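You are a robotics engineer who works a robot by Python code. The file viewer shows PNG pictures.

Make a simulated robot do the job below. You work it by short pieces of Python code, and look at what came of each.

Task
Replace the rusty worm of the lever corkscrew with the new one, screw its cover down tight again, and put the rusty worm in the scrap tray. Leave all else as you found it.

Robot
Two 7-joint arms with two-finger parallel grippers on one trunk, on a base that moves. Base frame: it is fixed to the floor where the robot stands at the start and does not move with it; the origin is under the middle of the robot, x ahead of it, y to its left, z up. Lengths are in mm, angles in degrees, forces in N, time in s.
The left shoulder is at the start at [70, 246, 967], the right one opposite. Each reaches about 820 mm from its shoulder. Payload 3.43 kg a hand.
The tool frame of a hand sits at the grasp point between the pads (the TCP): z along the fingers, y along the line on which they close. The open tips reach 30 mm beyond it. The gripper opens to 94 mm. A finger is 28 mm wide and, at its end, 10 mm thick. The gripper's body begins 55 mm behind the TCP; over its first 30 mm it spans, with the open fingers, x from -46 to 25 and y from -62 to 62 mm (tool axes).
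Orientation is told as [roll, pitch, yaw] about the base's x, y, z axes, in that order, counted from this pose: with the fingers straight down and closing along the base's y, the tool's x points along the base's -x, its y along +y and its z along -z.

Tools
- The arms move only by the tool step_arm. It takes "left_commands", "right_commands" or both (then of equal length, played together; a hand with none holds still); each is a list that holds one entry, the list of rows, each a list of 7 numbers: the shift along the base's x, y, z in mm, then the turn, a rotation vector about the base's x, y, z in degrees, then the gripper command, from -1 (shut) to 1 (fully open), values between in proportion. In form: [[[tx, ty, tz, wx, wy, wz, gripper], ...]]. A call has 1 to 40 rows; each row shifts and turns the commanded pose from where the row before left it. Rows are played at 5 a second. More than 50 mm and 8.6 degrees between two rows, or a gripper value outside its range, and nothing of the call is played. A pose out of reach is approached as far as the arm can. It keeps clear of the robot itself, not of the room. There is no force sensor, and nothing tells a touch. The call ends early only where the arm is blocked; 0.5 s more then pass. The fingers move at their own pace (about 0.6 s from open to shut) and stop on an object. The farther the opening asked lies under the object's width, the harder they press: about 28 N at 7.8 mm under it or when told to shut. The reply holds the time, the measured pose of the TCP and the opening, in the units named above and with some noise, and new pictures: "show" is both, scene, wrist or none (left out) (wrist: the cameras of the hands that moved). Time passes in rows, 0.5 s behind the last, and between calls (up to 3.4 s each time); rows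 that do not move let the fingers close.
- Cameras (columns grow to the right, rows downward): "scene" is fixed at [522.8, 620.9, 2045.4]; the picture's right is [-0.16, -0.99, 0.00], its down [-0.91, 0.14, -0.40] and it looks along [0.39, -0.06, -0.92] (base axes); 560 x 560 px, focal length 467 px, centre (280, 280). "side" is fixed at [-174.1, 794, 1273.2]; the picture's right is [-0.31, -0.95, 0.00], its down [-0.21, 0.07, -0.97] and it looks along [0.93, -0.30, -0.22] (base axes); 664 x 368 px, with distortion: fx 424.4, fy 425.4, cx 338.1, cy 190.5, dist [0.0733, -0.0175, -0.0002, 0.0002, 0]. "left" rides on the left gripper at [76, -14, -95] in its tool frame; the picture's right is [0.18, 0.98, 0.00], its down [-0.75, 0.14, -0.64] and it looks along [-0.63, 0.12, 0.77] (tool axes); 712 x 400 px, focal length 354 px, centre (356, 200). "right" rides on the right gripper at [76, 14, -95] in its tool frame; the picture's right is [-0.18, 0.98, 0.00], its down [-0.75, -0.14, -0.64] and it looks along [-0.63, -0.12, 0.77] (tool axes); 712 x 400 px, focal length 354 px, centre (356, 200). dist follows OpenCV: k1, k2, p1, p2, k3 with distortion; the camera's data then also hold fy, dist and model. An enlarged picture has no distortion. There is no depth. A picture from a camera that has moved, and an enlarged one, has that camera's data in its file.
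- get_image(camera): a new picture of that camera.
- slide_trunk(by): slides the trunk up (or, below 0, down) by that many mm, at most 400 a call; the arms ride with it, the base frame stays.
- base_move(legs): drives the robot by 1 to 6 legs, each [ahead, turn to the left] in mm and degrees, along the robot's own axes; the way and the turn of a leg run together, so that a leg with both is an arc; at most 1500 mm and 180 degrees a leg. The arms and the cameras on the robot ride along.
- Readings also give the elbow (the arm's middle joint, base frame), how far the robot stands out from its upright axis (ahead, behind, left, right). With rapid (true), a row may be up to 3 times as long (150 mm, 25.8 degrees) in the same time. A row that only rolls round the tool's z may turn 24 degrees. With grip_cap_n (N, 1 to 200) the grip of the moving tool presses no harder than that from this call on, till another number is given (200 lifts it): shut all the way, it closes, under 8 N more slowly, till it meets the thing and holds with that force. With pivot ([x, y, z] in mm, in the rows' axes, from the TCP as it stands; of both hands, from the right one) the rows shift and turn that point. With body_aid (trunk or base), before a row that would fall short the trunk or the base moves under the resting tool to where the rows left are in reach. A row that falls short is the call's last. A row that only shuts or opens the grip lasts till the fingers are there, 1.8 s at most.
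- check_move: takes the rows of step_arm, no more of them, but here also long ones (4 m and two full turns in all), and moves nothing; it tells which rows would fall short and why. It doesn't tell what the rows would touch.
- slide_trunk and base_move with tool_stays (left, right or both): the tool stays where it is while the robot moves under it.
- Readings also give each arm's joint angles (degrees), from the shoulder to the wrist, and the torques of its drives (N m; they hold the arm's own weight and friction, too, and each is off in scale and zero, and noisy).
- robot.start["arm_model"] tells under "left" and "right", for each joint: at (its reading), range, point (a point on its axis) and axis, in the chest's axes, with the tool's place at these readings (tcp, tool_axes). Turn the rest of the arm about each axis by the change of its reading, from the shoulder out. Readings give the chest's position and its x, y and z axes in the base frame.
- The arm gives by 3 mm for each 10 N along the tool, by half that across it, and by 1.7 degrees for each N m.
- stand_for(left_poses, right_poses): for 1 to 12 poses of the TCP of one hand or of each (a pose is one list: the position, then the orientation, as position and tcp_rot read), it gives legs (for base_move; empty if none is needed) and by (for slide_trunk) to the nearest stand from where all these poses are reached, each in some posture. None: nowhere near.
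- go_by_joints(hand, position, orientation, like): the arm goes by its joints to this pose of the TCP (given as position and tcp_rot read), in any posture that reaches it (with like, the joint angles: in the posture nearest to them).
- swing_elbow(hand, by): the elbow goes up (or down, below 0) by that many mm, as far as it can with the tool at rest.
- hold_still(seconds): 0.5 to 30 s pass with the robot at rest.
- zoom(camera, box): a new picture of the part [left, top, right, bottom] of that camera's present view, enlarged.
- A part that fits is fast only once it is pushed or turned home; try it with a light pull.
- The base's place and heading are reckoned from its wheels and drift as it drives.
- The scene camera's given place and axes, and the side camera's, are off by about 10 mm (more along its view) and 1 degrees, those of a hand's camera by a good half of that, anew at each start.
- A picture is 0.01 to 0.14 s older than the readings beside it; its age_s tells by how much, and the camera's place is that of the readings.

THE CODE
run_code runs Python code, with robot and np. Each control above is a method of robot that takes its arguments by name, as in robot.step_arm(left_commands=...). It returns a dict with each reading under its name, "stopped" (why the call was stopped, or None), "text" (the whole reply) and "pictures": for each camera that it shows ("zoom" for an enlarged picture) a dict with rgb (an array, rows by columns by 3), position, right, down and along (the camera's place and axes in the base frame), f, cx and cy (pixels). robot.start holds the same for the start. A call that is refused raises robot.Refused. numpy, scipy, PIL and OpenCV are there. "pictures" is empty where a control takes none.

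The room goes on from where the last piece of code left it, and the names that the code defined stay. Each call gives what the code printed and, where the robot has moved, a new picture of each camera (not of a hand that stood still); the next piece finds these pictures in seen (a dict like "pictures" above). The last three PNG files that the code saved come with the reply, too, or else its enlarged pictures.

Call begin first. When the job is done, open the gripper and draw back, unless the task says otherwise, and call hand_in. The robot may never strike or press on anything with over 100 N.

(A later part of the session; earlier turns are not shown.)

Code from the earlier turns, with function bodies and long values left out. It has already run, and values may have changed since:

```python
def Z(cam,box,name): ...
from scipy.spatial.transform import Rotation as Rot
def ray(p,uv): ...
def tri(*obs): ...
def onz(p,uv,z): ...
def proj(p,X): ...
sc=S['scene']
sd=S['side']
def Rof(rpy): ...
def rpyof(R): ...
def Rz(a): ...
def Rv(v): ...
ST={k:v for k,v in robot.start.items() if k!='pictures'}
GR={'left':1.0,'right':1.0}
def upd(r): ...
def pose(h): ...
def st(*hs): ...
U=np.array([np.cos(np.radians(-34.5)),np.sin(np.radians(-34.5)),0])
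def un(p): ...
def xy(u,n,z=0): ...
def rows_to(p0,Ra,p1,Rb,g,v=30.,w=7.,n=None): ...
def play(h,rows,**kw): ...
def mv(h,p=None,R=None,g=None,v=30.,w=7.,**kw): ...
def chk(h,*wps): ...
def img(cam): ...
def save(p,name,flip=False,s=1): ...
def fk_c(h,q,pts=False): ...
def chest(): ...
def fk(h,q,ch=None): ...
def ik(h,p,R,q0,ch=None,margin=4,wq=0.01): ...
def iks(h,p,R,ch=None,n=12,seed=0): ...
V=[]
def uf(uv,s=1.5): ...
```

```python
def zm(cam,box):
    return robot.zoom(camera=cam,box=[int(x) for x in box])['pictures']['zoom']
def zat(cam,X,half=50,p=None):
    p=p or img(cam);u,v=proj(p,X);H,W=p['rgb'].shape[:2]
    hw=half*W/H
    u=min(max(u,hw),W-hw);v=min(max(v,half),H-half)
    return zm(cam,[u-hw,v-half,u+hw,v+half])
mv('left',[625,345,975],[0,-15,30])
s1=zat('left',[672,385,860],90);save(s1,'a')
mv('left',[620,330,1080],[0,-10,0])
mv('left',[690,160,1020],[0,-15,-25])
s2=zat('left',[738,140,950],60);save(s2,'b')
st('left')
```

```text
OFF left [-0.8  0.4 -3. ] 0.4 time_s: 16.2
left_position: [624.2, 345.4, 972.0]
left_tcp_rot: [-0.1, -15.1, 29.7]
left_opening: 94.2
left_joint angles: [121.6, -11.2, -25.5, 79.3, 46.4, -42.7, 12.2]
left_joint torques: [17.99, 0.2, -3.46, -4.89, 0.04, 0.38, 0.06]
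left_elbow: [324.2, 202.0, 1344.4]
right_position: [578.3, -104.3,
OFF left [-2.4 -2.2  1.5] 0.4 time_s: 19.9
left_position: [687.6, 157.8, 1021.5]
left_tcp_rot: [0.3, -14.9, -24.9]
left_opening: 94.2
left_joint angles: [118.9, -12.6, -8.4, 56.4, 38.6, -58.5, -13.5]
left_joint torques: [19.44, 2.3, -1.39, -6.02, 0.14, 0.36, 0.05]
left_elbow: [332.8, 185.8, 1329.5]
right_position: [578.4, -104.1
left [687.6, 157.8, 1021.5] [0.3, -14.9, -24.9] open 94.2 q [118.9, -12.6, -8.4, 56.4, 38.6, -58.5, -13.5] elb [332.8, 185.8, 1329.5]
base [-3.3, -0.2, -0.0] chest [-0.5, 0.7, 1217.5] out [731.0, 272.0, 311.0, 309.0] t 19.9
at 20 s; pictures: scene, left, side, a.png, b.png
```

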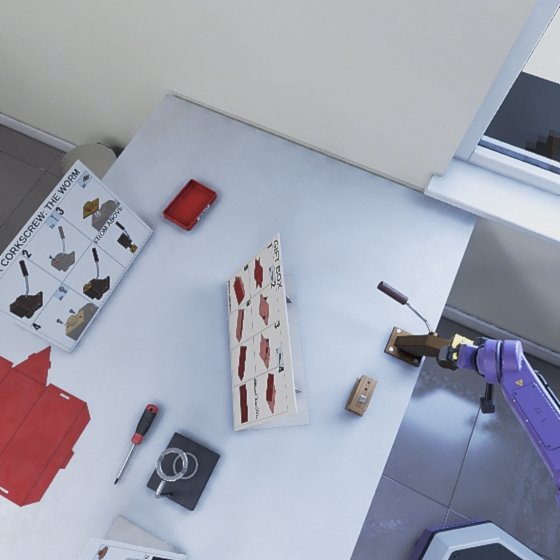

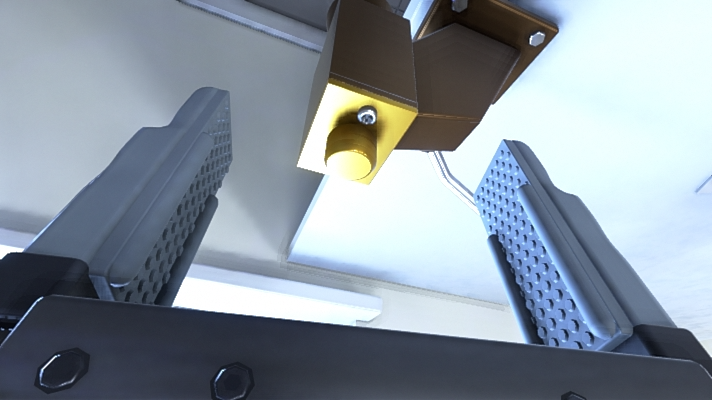

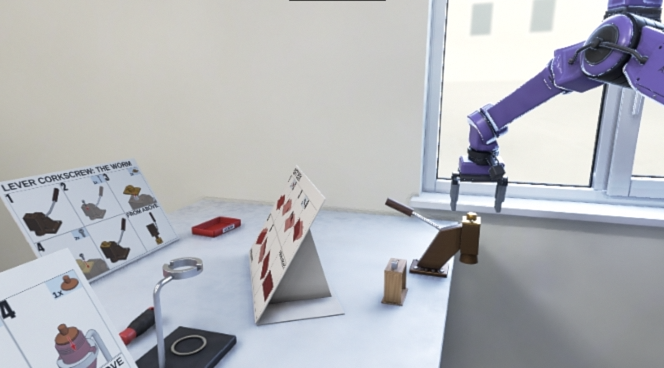

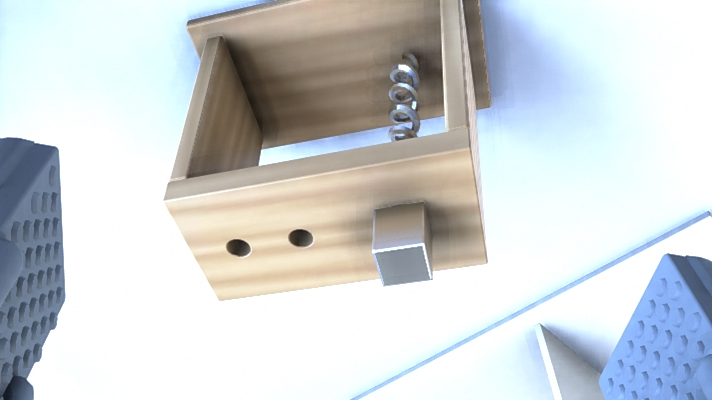

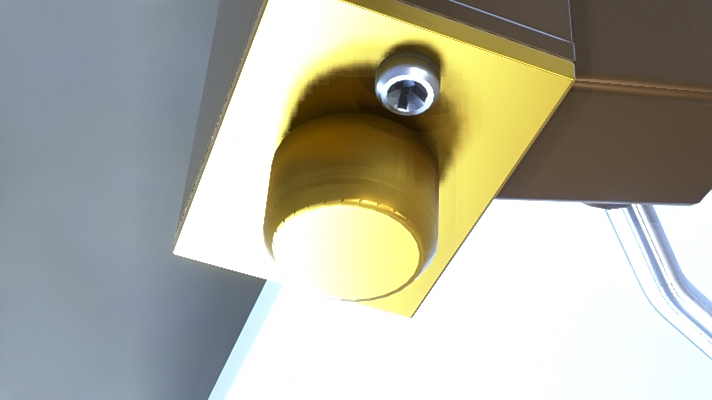

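```python
def mv(h,p=None,R=None,g=None,v=30.,w=7.,**kw):
    p0,Ra=pose(h)
    if p is None:p=p0
    if R is None:R=Ra
    R=np.array(R,float)
    if R.shape==(3,):R=Rof(R)
    if g is None:g=GR[h]
    r=play(h,rows_to(p0,Ra,p,R,g,v,w),**kw)
    p1,Rb=pose(h)
    e=np.linalg.norm(p1-np.array(p));ea=np.linalg.norm(Rot.from_matrix(Rb@R.T).as_rotvec(degrees=True))
    if e>5 or ea>1.5: print('OFF',h,(p1-np.array(p)).round(1),round(ea,1))
    return r
print(chk('left',([620,180,1150],[0,-15,-10]),([400,170,1220],[0,-10,0])))
print(chk('right',([400,-170,1220],[0,-10,0])))
mv('left',[620,180,1150],[0,-15,-10]);mv('left',[400,170,1220],[0,-10,0],v=40)
mv('right',[400,-170,1220],[0,-10,0],v=40)
st()
```

```text
every row is in reach
every row is in reach
left [398.8, 169.9, 1218.8] [0.2, -9.8, 0.2] open 94.2 q [170.2, 37.6, 38.2, 121.4, -19.2, -85.5, 75.8] elb [133.2, 405.6, 1451.0]
right [396.9, -173.6, 1220.1] [0.2, -10.5, -0.3] open 94.1 q [170.3, 39.6, 39.0, 122.2, -20.1, -86.4, 77.0] elb [131.5, -415.7, 1442.1]
base [-3.3, -0.2, -0.0] chest [-0.2, 0.6, 1217.2] out [434.0, 272.0, 485.0, 494.0] t 26.2
at 26 s; pictures: scene, right, left, side
```

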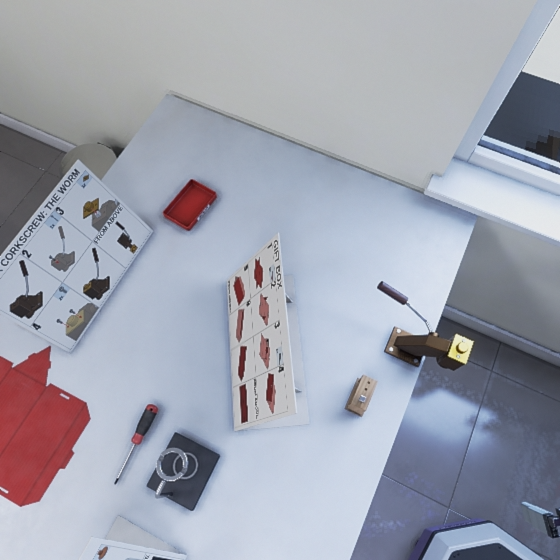

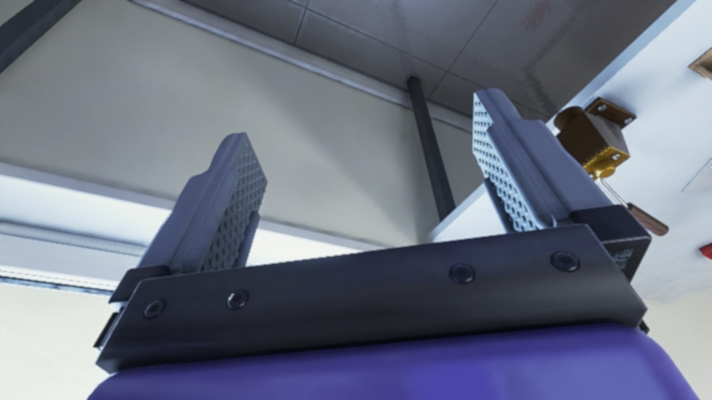

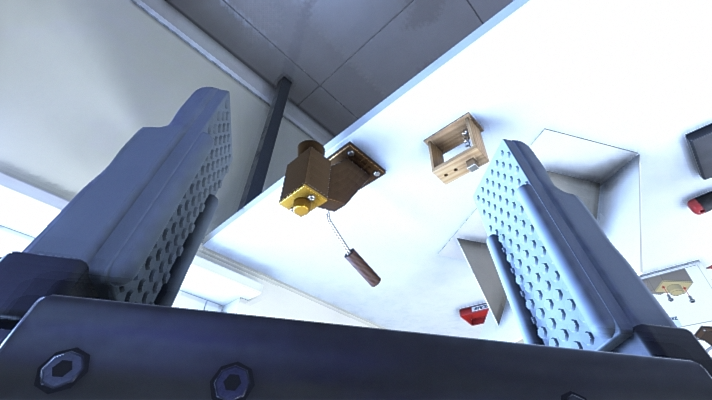

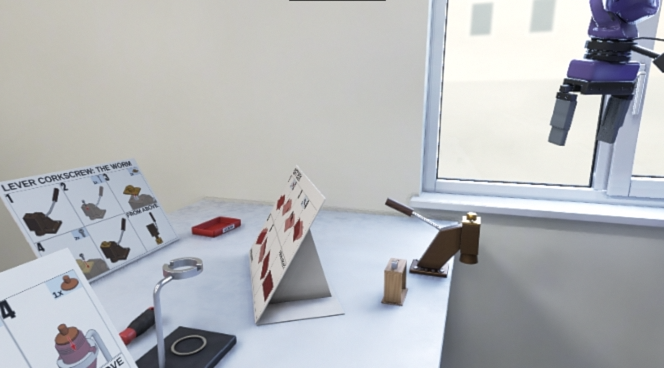

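```python
mv('left',[500,200,1180],[0,-5,0]);mv('right',[480,-200,1180],[0,-5,0])
for h in('left','right'):
    r=upd(robot.swing_elbow(hand=h,by=100))
st()
print(chk('right',([450,-300,1200],[0,-15,-60]),([400,-350,1200],[0,-15,-120])))
mv('right',[450,-300,1200],[0,-15,-60],w=8);V.append(img('right'));save(V[-1],'a',True,1.5)
mv('right',[400,-350,1200],[0,-15,-120],w=8);V.append(img('right'));save(V[-1],'b',True,1.5)
st('right')
```

```text
left [502.1, 200.7, 1178.1] [-0.3, -4.9, 0.1] open 94.2 q [163.8, 6.2, 11.6, 101.0, 8.1, -70.1, 33.9] elb [176.8, 270.5, 1485.5]
right [483.1, -197.9, 1181.2] [-0.2, -5.1, 0.1] open 94.1 q [165.7, 12.6, 16.4, 105.3, -0.1, -71.0, 41.4] elb [168.2, -302.3, 1484.1]
base [-3.3, -0.2, -0.0] chest [0.5, 0.2, 1215.9] out [542.0, 272.0, 328.0, 365.0] t 32.8
right hand would fall short: row 2 (row 2: joint 1, 7 at its end (1 is at the shoulder); short by 22.0 mm and 18.0 degrees; another posture of the arm reaches the last pose; with body_aid the robot looks for a place from which the rows are in reach)
OFF right [15.5 13.5 -0.2] 16.5
right [415.5, -336.5, 1199.8] [-0.3, -14.8, -103.4] open 94.1 q [170.1, 45.9, 22.1, 112.9, -21.1, -111.0, 172.0] elb [134.2, -444.8, 1419.3]
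base [-3.3, -0.2, -0.0] chest [0.5, 0.3, 1216.3] out [543.0, 272.0, 328.0, 527.0] t 36.6
at 37 s; pictures: scene, right, left, side, a.png, b.png
```

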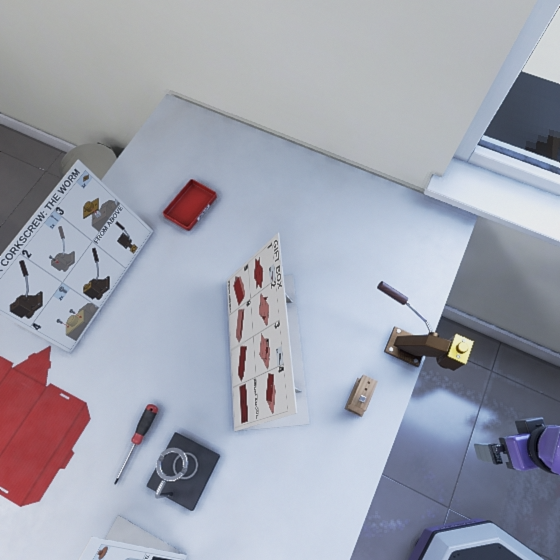

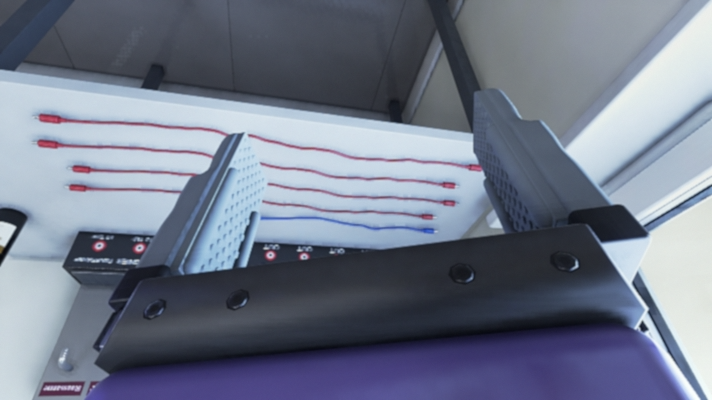

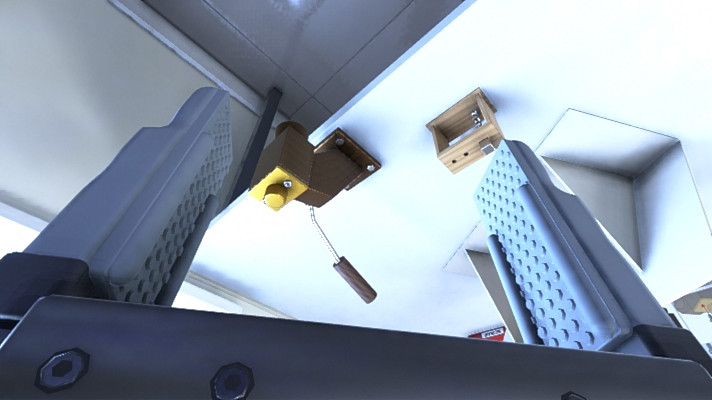

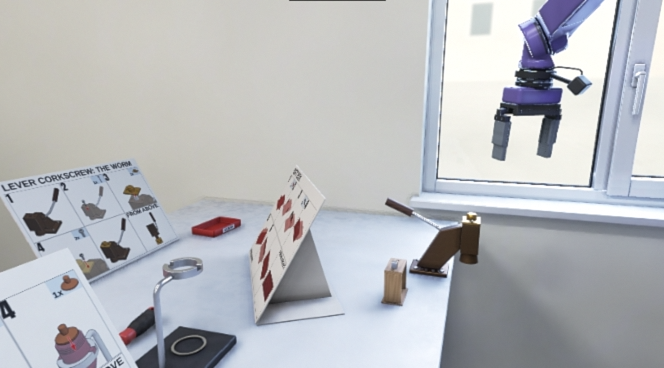

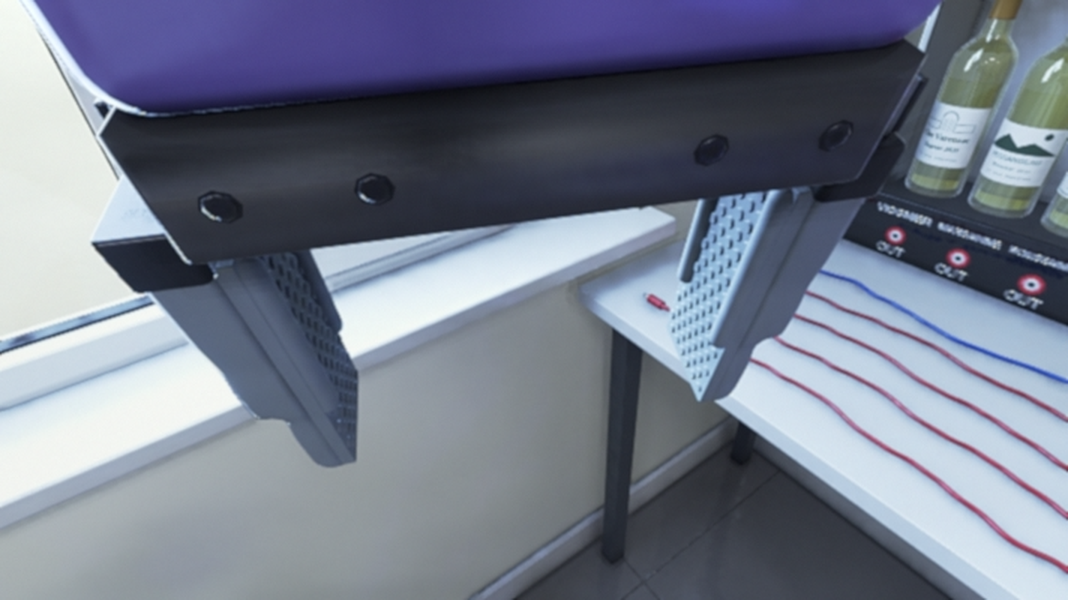

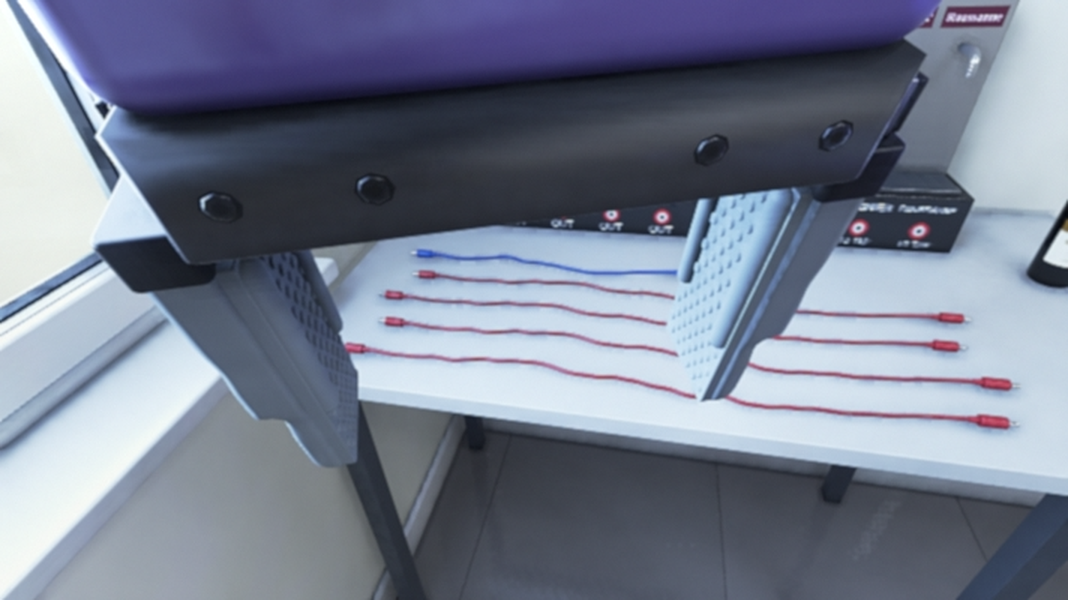

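```python
mv('right',[480,-200,1180],[0,-5,0],w=8)
upd(robot.swing_elbow(hand='right',by=100))
for n,i,uv,z in [('leg',3,(612,557),0),('backleg',3,(741,460),0),('backleg',4,(476,446),0),('backleg2',4,(832,499),0)]:
    P=onz(V[i],uf(uv),z);print(n,P,un(P))
P,e=tri((V[3],uf((655,302))),(V[4],uf((355,349))));print(P,e,un(P))
for z in(750,800,850):
  for n,i,uv in [('corner',3,(582,290)),('edge',3,(960,585)),('edge',4,(362,388)),('edge',4,(1065,478))]:
    P=onz(V[i],uf(uv),z);print(z,n,P,un(P))
st()
```

```text
leg [ 524.9 -902.     0. ] (943, -1034)
backleg [  243.5 -1292.9     0. ] (933, -1516)
backleg [  246.7 -1294.1     0. ] (936, -1515)
backleg2 [-550.2 -718.5    0. ] (-46, -1492)
[ 473.6 -790.9  855.3] [1.9, 1.9] (838, -972)
750 corner [ 614.5 -936.6  750. ] (1037, -1012)
750 edge [ 148.  -566.4  750. ] (443, -971)
750 edge [ 481.3 -841.   750. ] (873, -1008)
750 edge [-204.7 -350.5  750. ] (30, -993)
800 corner [ 595.1 -866.4  800. ] (981, -965)
800 edge [ 173.5 -531.8  800. ] (444, -928)
800 edge [ 478.5 -783.7  800. ] (838, -963)
800 edge [-141.8 -340.1  800. ] (76, -949)
850 corner [ 575.7 -796.1  850. ] (925, -918)
850 edge [ 199.  -497.2  850. ] (446, -885)
850 edge [ 475.7 -726.4  850. ] (803, -917)
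850 edge [ -78.8 -329.8  850. ] (122, -904)
left [502.5, 200.7, 1177.9] [-0.3, -4.9, 0.1] open 94.2 q [163.8, 6.2, 11.6, 100.9, 8.2, -70.2, 33.9] elb [177.3, 272.4, 1484.9]
right [480.8, -199.7, 1180.0] [0.2, -5.2, 0.4] open 94.1 q [159.7, 27.7, 28.6, 106.0, -16.0, -79.0, 57.4] elb [185.9, -366.1, 1454.2]
base [-3.3, -0.2, -0.0] chest [0.6, -0.3, 1217.6] out [543.0, 272.0, 328.0, 444.0] t 41.4
at 41 s; pictures: scene, right, side
```

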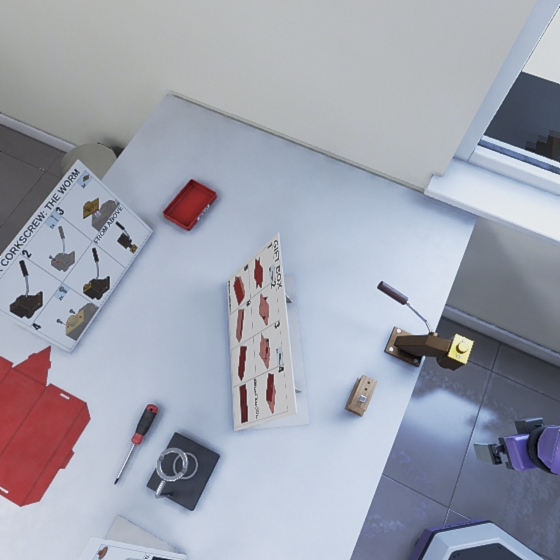

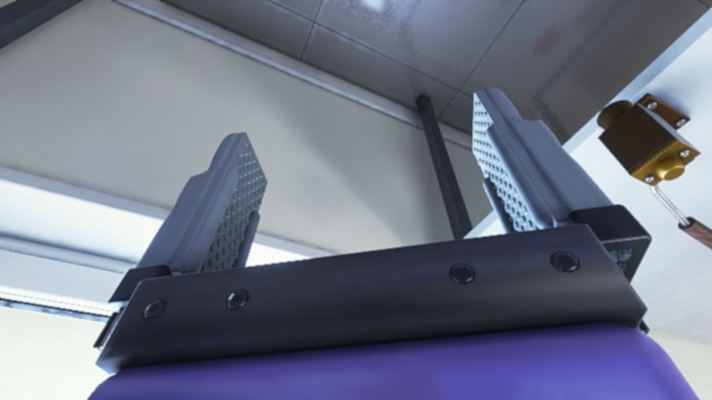

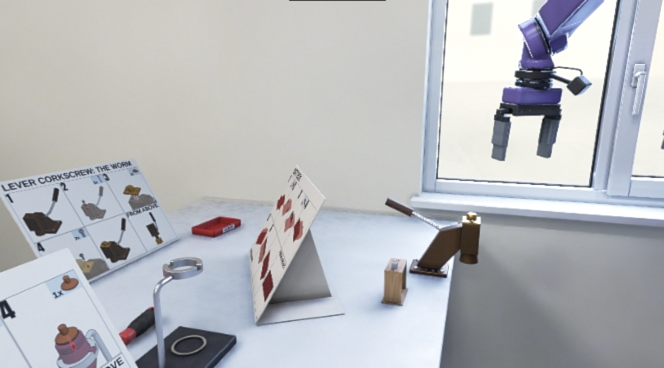

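```python
def gj(h,p,R,like=None):
    R=np.array(R,float)
    o=R if R.shape==(3,) else rpyof(R)
    kw={} if like is None else {'like':[float(x) for x in like]}
    return upd(robot.go_by_joints(hand=h,position=[float(x) for x in p],orientation=[float(x) for x in o],**kw))
gj('right',[502,-200,1178],[0,-5,0],[163.8,6.2,11.6,100.9,8.2,-70.2,33.9]);st()
def drive(legs,**kw):
    r=upd(robot.base_move(legs=[[float(a),float(b)] for a,b in legs],**kw))
    b=ST['robot x, y, heading'];print('base',b,'un',un(np.array(b[:2])),'hd rel u',round(b[2]+34.5,1));return r
drive([[190,0],[0,145.5]])
save(img('left'),'a',True,1.5);save(img('right'),'b',True,1.5)
```

```text
left [502.4, 201.0, 1177.9] [-0.3, -4.9, 0.1] open 94.2 q [163.7, 6.2, 11.6, 101.0, 8.1, -70.0, 33.9] elb [180.0, 271.3, 1488.0]
right [502.3, -200.6, 1177.3] [0.3, -5.2, -0.3] open 94.1 q [163.7, 5.7, 11.2, 101.1, 8.6, -69.6, 33.3] elb [178.3, -269.7, 1486.7]
base [-3.3, -0.2, -0.0] chest [-0.2, 0.2, 1217.1] out [543.0, 272.0, 328.0, 325.0] t 43.0
base [188.3, -3.9, 145.9] un (157, -485) hd rel u 180.4
at 51 s; pictures: scene, right, left, side, a.png, b.png
```

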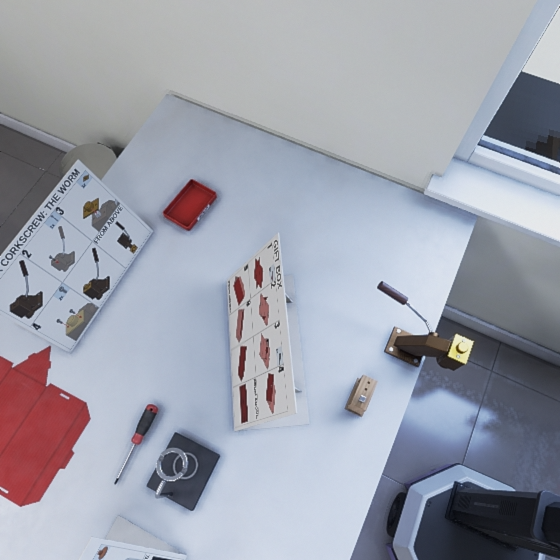

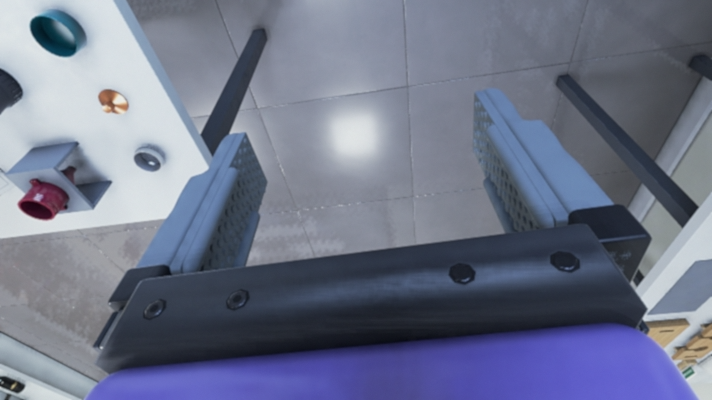

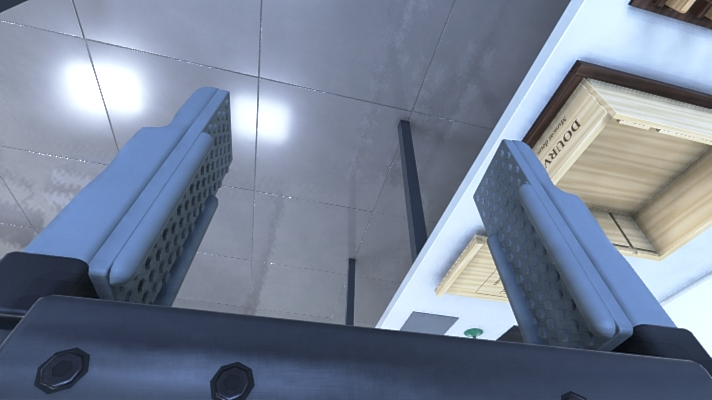

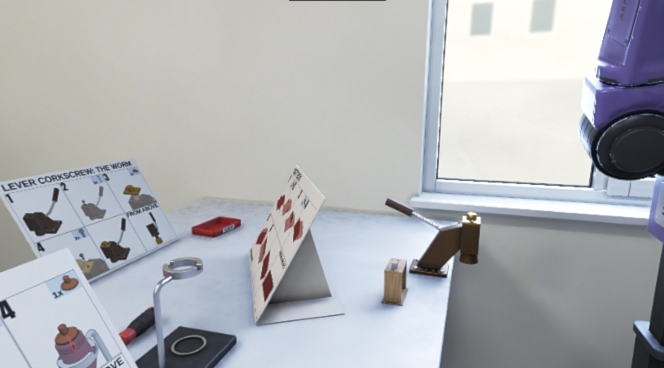

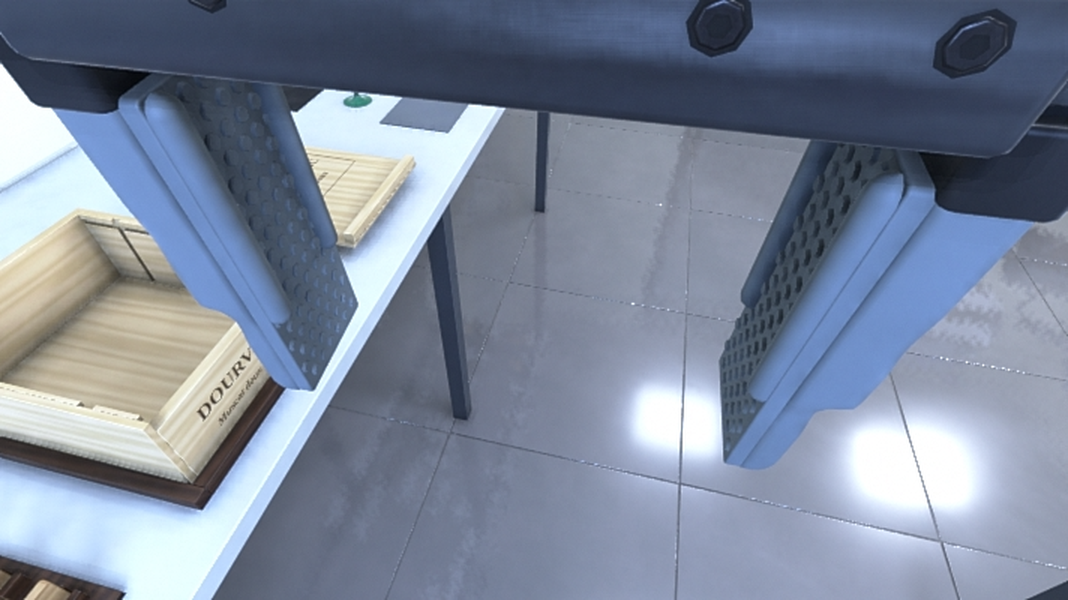

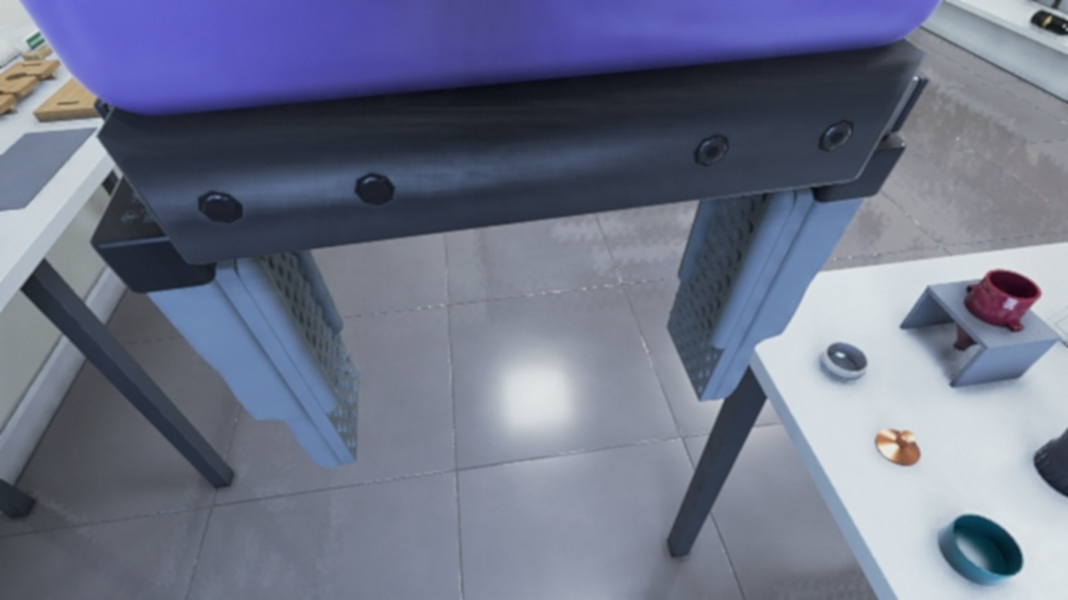

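```python
pl,pr=seen['left'],seen['right']
for n,p,uv,z in [('rear edge',pl,(195,599),820),('rear edge',pl,(503,108),820),('rear leg',pl,(461,416),0),('rear leg',pl,(540,210),0),('tbl leg',pr,(680,555),0),('tbl corner',pr,(755,348),797),('rear leg',pr,(225,483),0)]:
    P=onz(p,uf(uv),z);print(n,un(P))
drive([[1400,0]])
drive([[0,-90]])
save(img('left'),'a',True,1.5);save(img('right'),'b',True,1.5)
```

```text
rear edge (-333, -932)
rear edge (-1176, -894)
rear leg (-1016, -993)
rear leg (-2010, -955)
tbl leg (-637, 88)
tbl corner (-596, 14)
rear leg (-1020, -974)
base [-973.1, 783.2, 145.9] un (-1246, -494) hd rel u 180.4
base [-976.3, 783.1, 54.5] un (-1248, -496) hd rel u 89.0
at 62 s; pictures: scene, right, left, side, a.png, b.png
```

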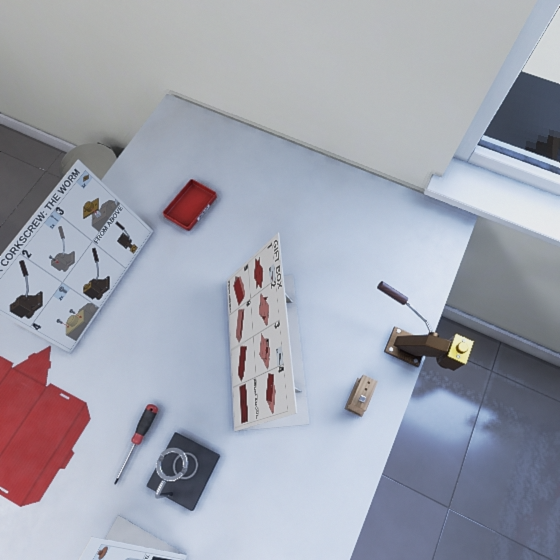

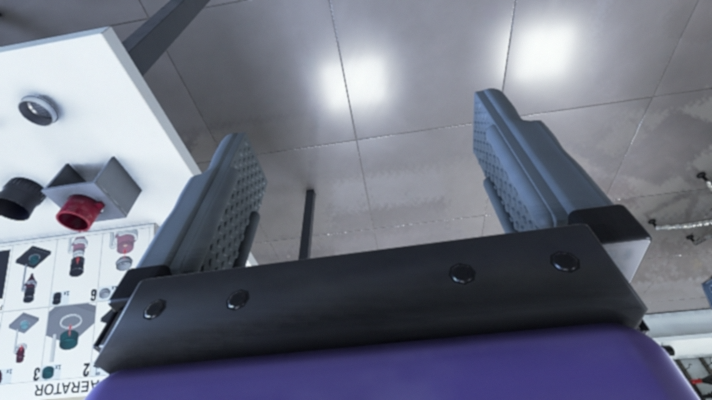

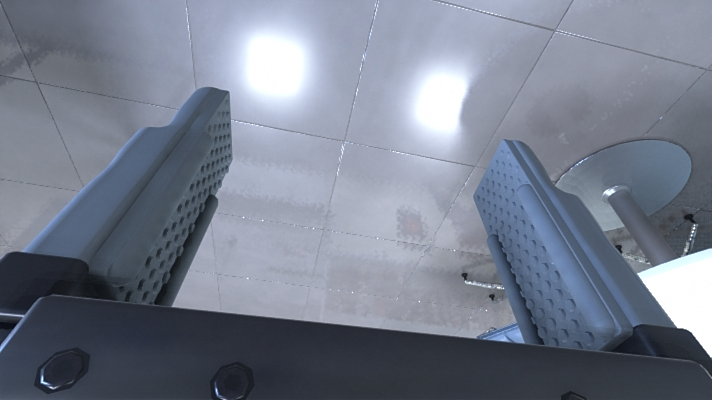

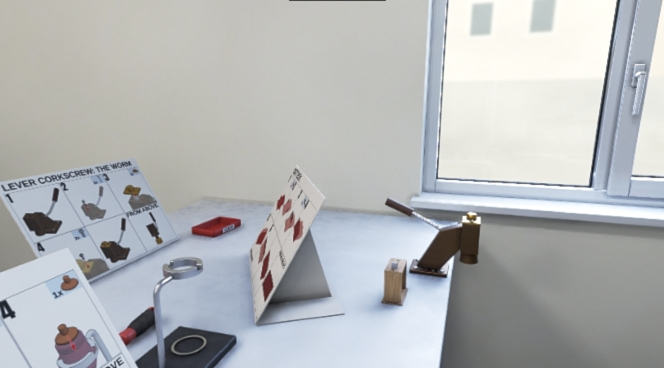

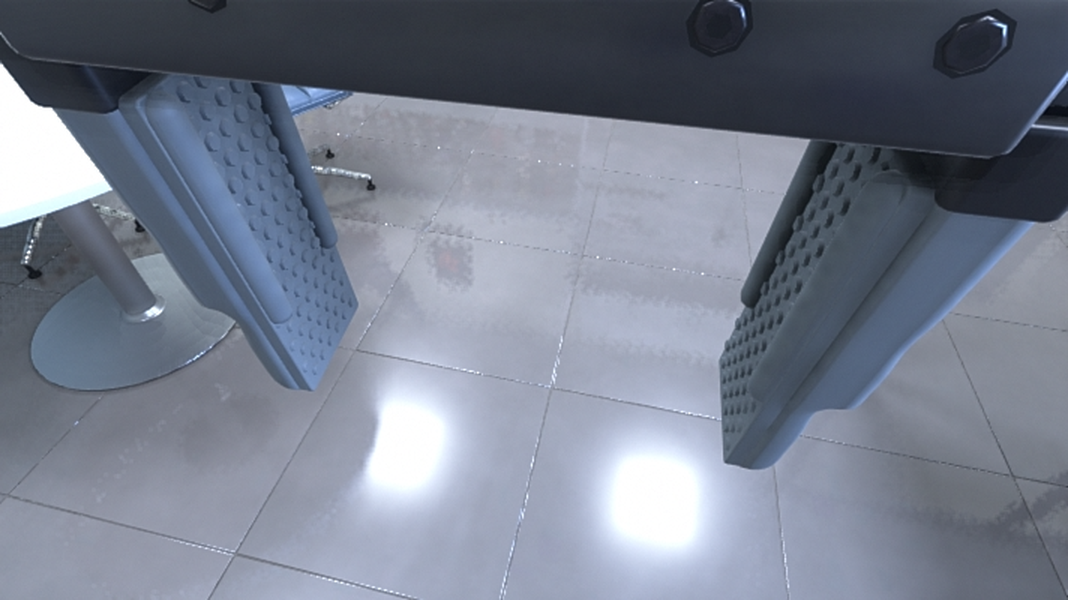

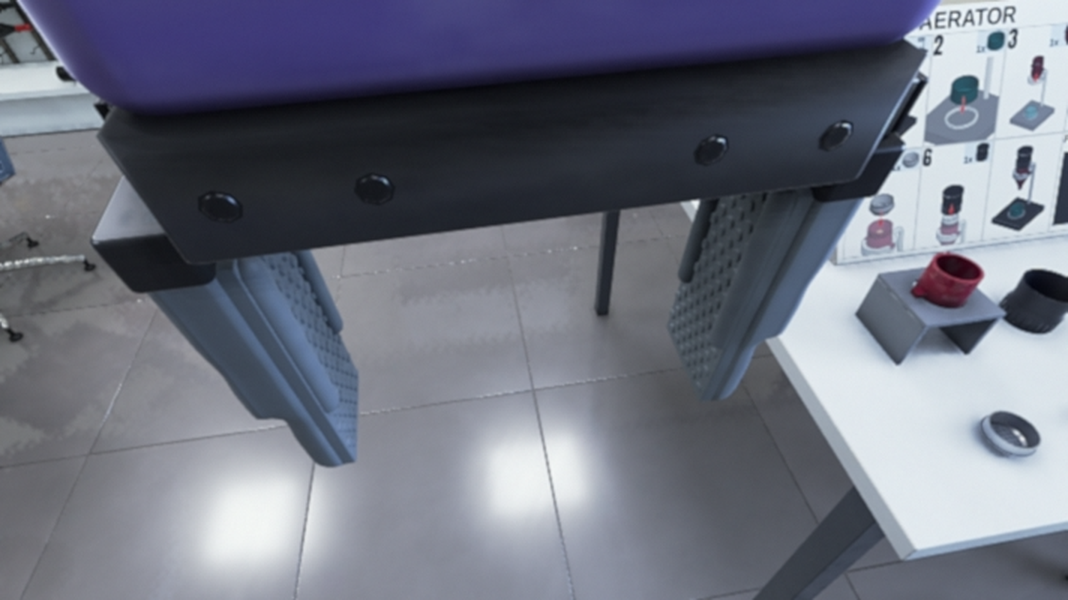

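```python
pl,pr=seen['left'],seen['right']
for n,p,uv,z in [('tbl corner',pr,(906,553),797),('far leg',pr,(602,313),0),('round',pl,(143,315),0)]:
    P=onz(p,uf(uv),z);print(n,un(P))
drive([[1100,0],[1050,0]])
drive([[0,-90]])
save(img('left'),'a',True,1.5);save(img('right'),'b',True,1.5)
```

```text
tbl corner (-727, 19)
far leg (-620, 1051)
round (-2830, 862)
base [264.2, 2545.1, 54.7] un (-1224, 1659) hd rel u 89.2
base [263.9, 2546.0, -35.3] un (-1225, 1660) hd rel u -0.8
at 77 s; pictures: scene, right, left, side, a.png, b.png
```

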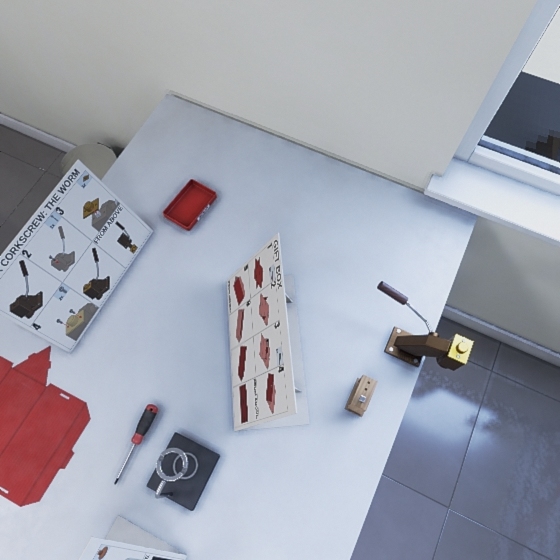

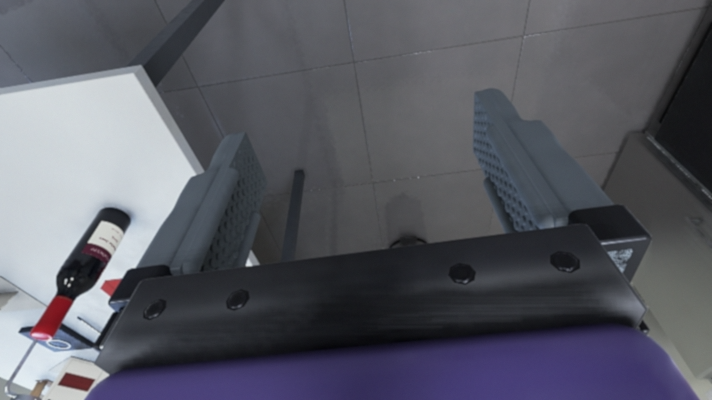

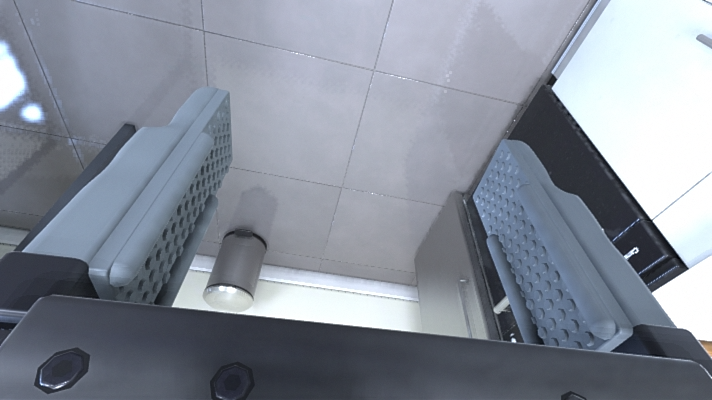

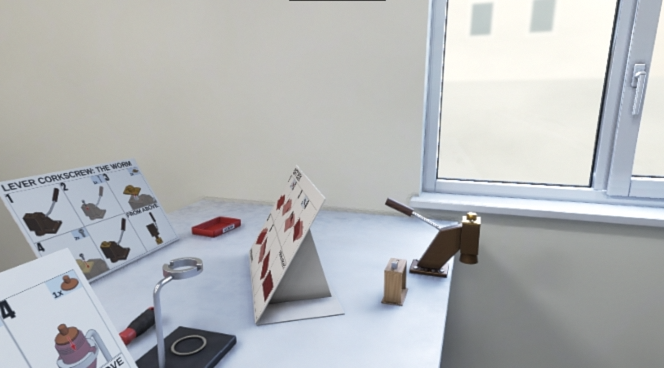

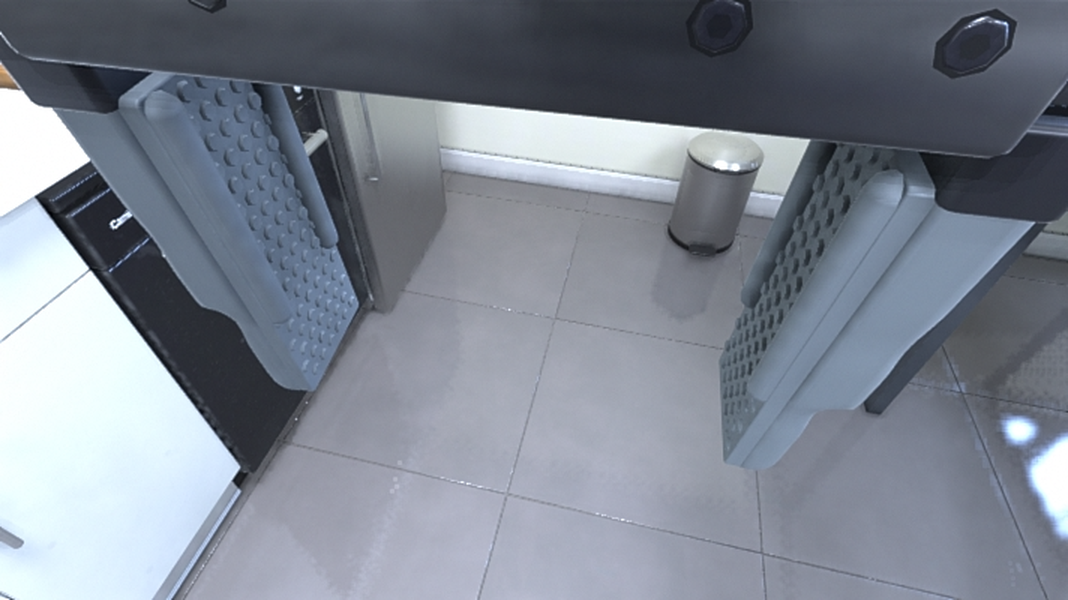

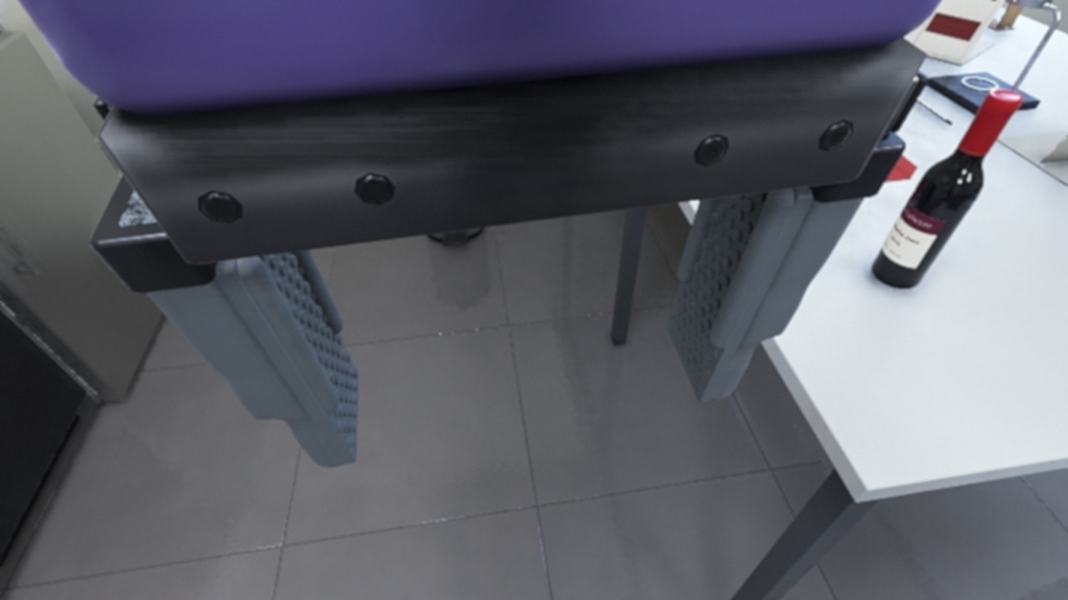

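```python
pl,pr=seen['left'],seen['right']
for n,p,uv,z in [('tbl corner',pr,(862,490),797),('edge',pr,(775,335),797),('edge',pr,(690,202),797),('mid leg',pr,(619,343),0),('mid leg',pl,(873,411),0),('bin',pl,(700,240),0),('bottle',pr,(897,272),797),('sd tip',pr,(952,123),800),('fridge',pl,(385,310),0)]:
    P=onz(p,uf(uv),z);print(n,un(P))
def chest_at(u,n,hd,z): return (xy(u,n,z),Rz(hd-34.5))
for (bu,bn,hd,z) in [(-150,1300,-90,1100),(-200,1300,-110,1100),(-200,1280,-120,1100),(-200,1280,-120,1000)]:
    ch=chest_at(bu,bn,hd,z)
    sh=ch[0]+ch[1]@np.array([70,246,0])
    print((bu,bn,hd,z),un(sh))
    for yaw in(0,180):
      for tilt in(0,12):
        R=Rv(-U*tilt)@Rof([0,0,yaw-34.5])
        o=iks('left',xy(30,590,828),R,ch,n=4)
        print('  ',yaw,tilt,[tuple(x[0]) for x in o[:2]])
```

```text
tbl corner (-652, 1143)
edge (-465, 1124)
edge (-194, 1112)
mid leg (192, 1020)
mid leg (186, 1017)
bin (877, 1465)
bottle (-401, 917)
sd tip (-74, 560)
fridge (300, 2503)
(-150, 1300, -90, 1100) (96, 1230)
   0 0 []
   0 12 [(np.float64(102.0), np.float64(-7.0), np.float64(-1.0), np.float64(37.0), np.float64(18.0), np.float64(-62.0), np.float64(113.0)), (np.float64(82.0), np.float64(14.0), np.float64(89.0), np.float64(37.0), np.float64(58.0), np.float64(85.0), np.float64(-90.0))]
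   180 0 []
   180 12 [(np.float64(100.0), np.float64(1.0), np.float64(22.0), np.float64(37.0), np.float64(-10.0), np.float64(-64.0), np.float64(-58.0)), (np.float64(98.0), np.float64(5.0), np.float64(35.0), np.float64(37.0), np.float64(-25.0), np.float64(-67.0), np.float64(-53.0))]
(-200, 1300, -110, 1100) (7, 1150)
   0 0 [(np.float64(116.0), np.float64(17.0), np.float64(-14.0), np.float64(62.0), np.float64(23.0), np.float64(-62.0), np.float64(102.0)), (np.float64(88.0), np.float64(55.0), np.float64(79.0), np.float64(62.0), np.float64(67.0), np.float64(93.0), np.float64(-91.0))]
   0 12 [(np.float64(122.0), np.float64(13.0), np.float64(-19.0), np.float64(76.0), np.float64(26.0), np.float64(-40.0), np.float64(88.0)), (np.float64(97.0), np.float64(62.0), np.float64(66.0), np.float64(76.0), np.float64(70.0), np.float64(74.0), np.float64(-75.0))]
   180 0 [(np.float64(116.0), np.float64(36.0), np.float64(15.0), np.float64(62.0), np.float64(-17.0), np.float64(-67.0), np.float64(-58.0)), (np.float64(113.0), np.float64(42.0), np.float64(27.0), np.float64(62.0), np.float64(-28.0), np.float64(-72.0), np.float64(-51.0))]
   180 12 [(np.float64(124.0), np.float64(39.0), np.float64(11.0), np.float64(76.0), np.float64(-34.0), np.float64(-47.0), np.float64(-54.0)), (np.float64(122.0), np.float64(45.0), np.float64(20.0), np.float64(76.0), np.float64(-44.0), np.float64(-52.0), np.float64(-47.0))]
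(-200, 1280, -120, 1100) (-22, 1096)
   0 0 [(np.float64(128.0), np.float64(24.0), np.float64(-27.0), np.float64(80.0), np.float64(25.0), np.float64(-52.0), np.float64(91.0)), (np.float64(95.0), np.float64(78.0), np.float64(71.0), np.float64(80.0), np.float64(67.0), np.float64(90.0), np.float64(-85.0))]
   0 12 [(np.float64(132.0), np.float64(21.0), np.float64(-29.0), np.float64(92.0), np.float64(29.0), np.float64(-31.0), np.float64(76.0)), (np.float64(97.0), np.float64(85.0), np.float64(69.0), np.float64(92.0), np.float64(60.0), np.float64(78.0), np.float64(-73.0))]
   180 0 [(np.float64(136.0), np.float64(54.0), np.float64(1.0), np.float64(80.0), np.float64(-31.0), np.float64(-62.0), np.float64(-52.0)), (np.float64(132.0), np.float64(66.0), np.float64(18.0), np.float64(80.0), np.float64(-46.0), np.float64(-73.0), np.float64(-41.0))]
   180 12 [(np.float64(146.0), np.float64(53.0), np.float64(-8.0), np.float64(92.0), np.float64(-48.0), np.float64(-44.0), np.float64(-47.0)), (np.float64(106.0), np.float64(85.0), np.float64(60.0), np.float64(92.0), np.float64(-75.0), np.float64(-77.0), np.float64(-29.0))]
(-200, 1280, -120, 1000) (-22, 1096)
   0 0 [(np.float64(140.0), np.float64(20.0), np.float64(-31.0), np.float64(82.0), np.float64(25.0), np.float64(-64.0), np.float64(97.0)), (np.float64(107.0), np.float64(80.0), np.float64(73.0), np.float64(82.0), np.float64(58.0), np.float64(110.0), np.float64(-93.0))]
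   0 12 [(np.float64(145.0), np.float64(16.0), np.float64(-34.0), np.float64(94.0), np.float64(27.0), np.float64(-44.0), np.float64(84.0)), (np.float64(105.0), np.float64(87.0), np.float64(76.0), np.float64(94.0), np.float64(54.0), np.float64(98.0), np.float64(-83.0))]
   180 0 [(np.float64(152.0), np.float64(52.0), np.float64(-3.0), np.float64(82.0), np.float64(-27.0), np.float64(-76.0), np.float64(-47.0)), (np.float64(137.0), np.float64(75.0), np.float64(35.0), np.float64(82.0), np.float64(-47.0), np.float64(-100.0), np.float64(-28.0))]
   180 12 [(np.float64(163.0), np.float64(51.0), np.float64(-12.0), np.float64(94.0), np.float64(-40.0), np.float64(-58.0), np.float64(-46.0)), (np.float64(110.0), np.float64(87.0), np.float64(72.0), np.float64(94.0), np.float64(-66.0), np.float64(-98.0), np.float64(-23.0))]
at 77 s; pictures: none, as the robot has not moved
```

```python
drive([[1085,0],[0,-89]])
drive([[200,0]])
save(img('left'),'a',True,1.5);save(img('right'),'b',True,1.5)
```

```text
base [1162.2, 1907.4, -124.9] un (-123, 1642) hd rel u -90.4
base [1043.7, 1744.5, -124.6] un (-128, 1441) hd rel u -90.1
at 89 s; pictures: scene, right, left, side, a.png, b.png
```

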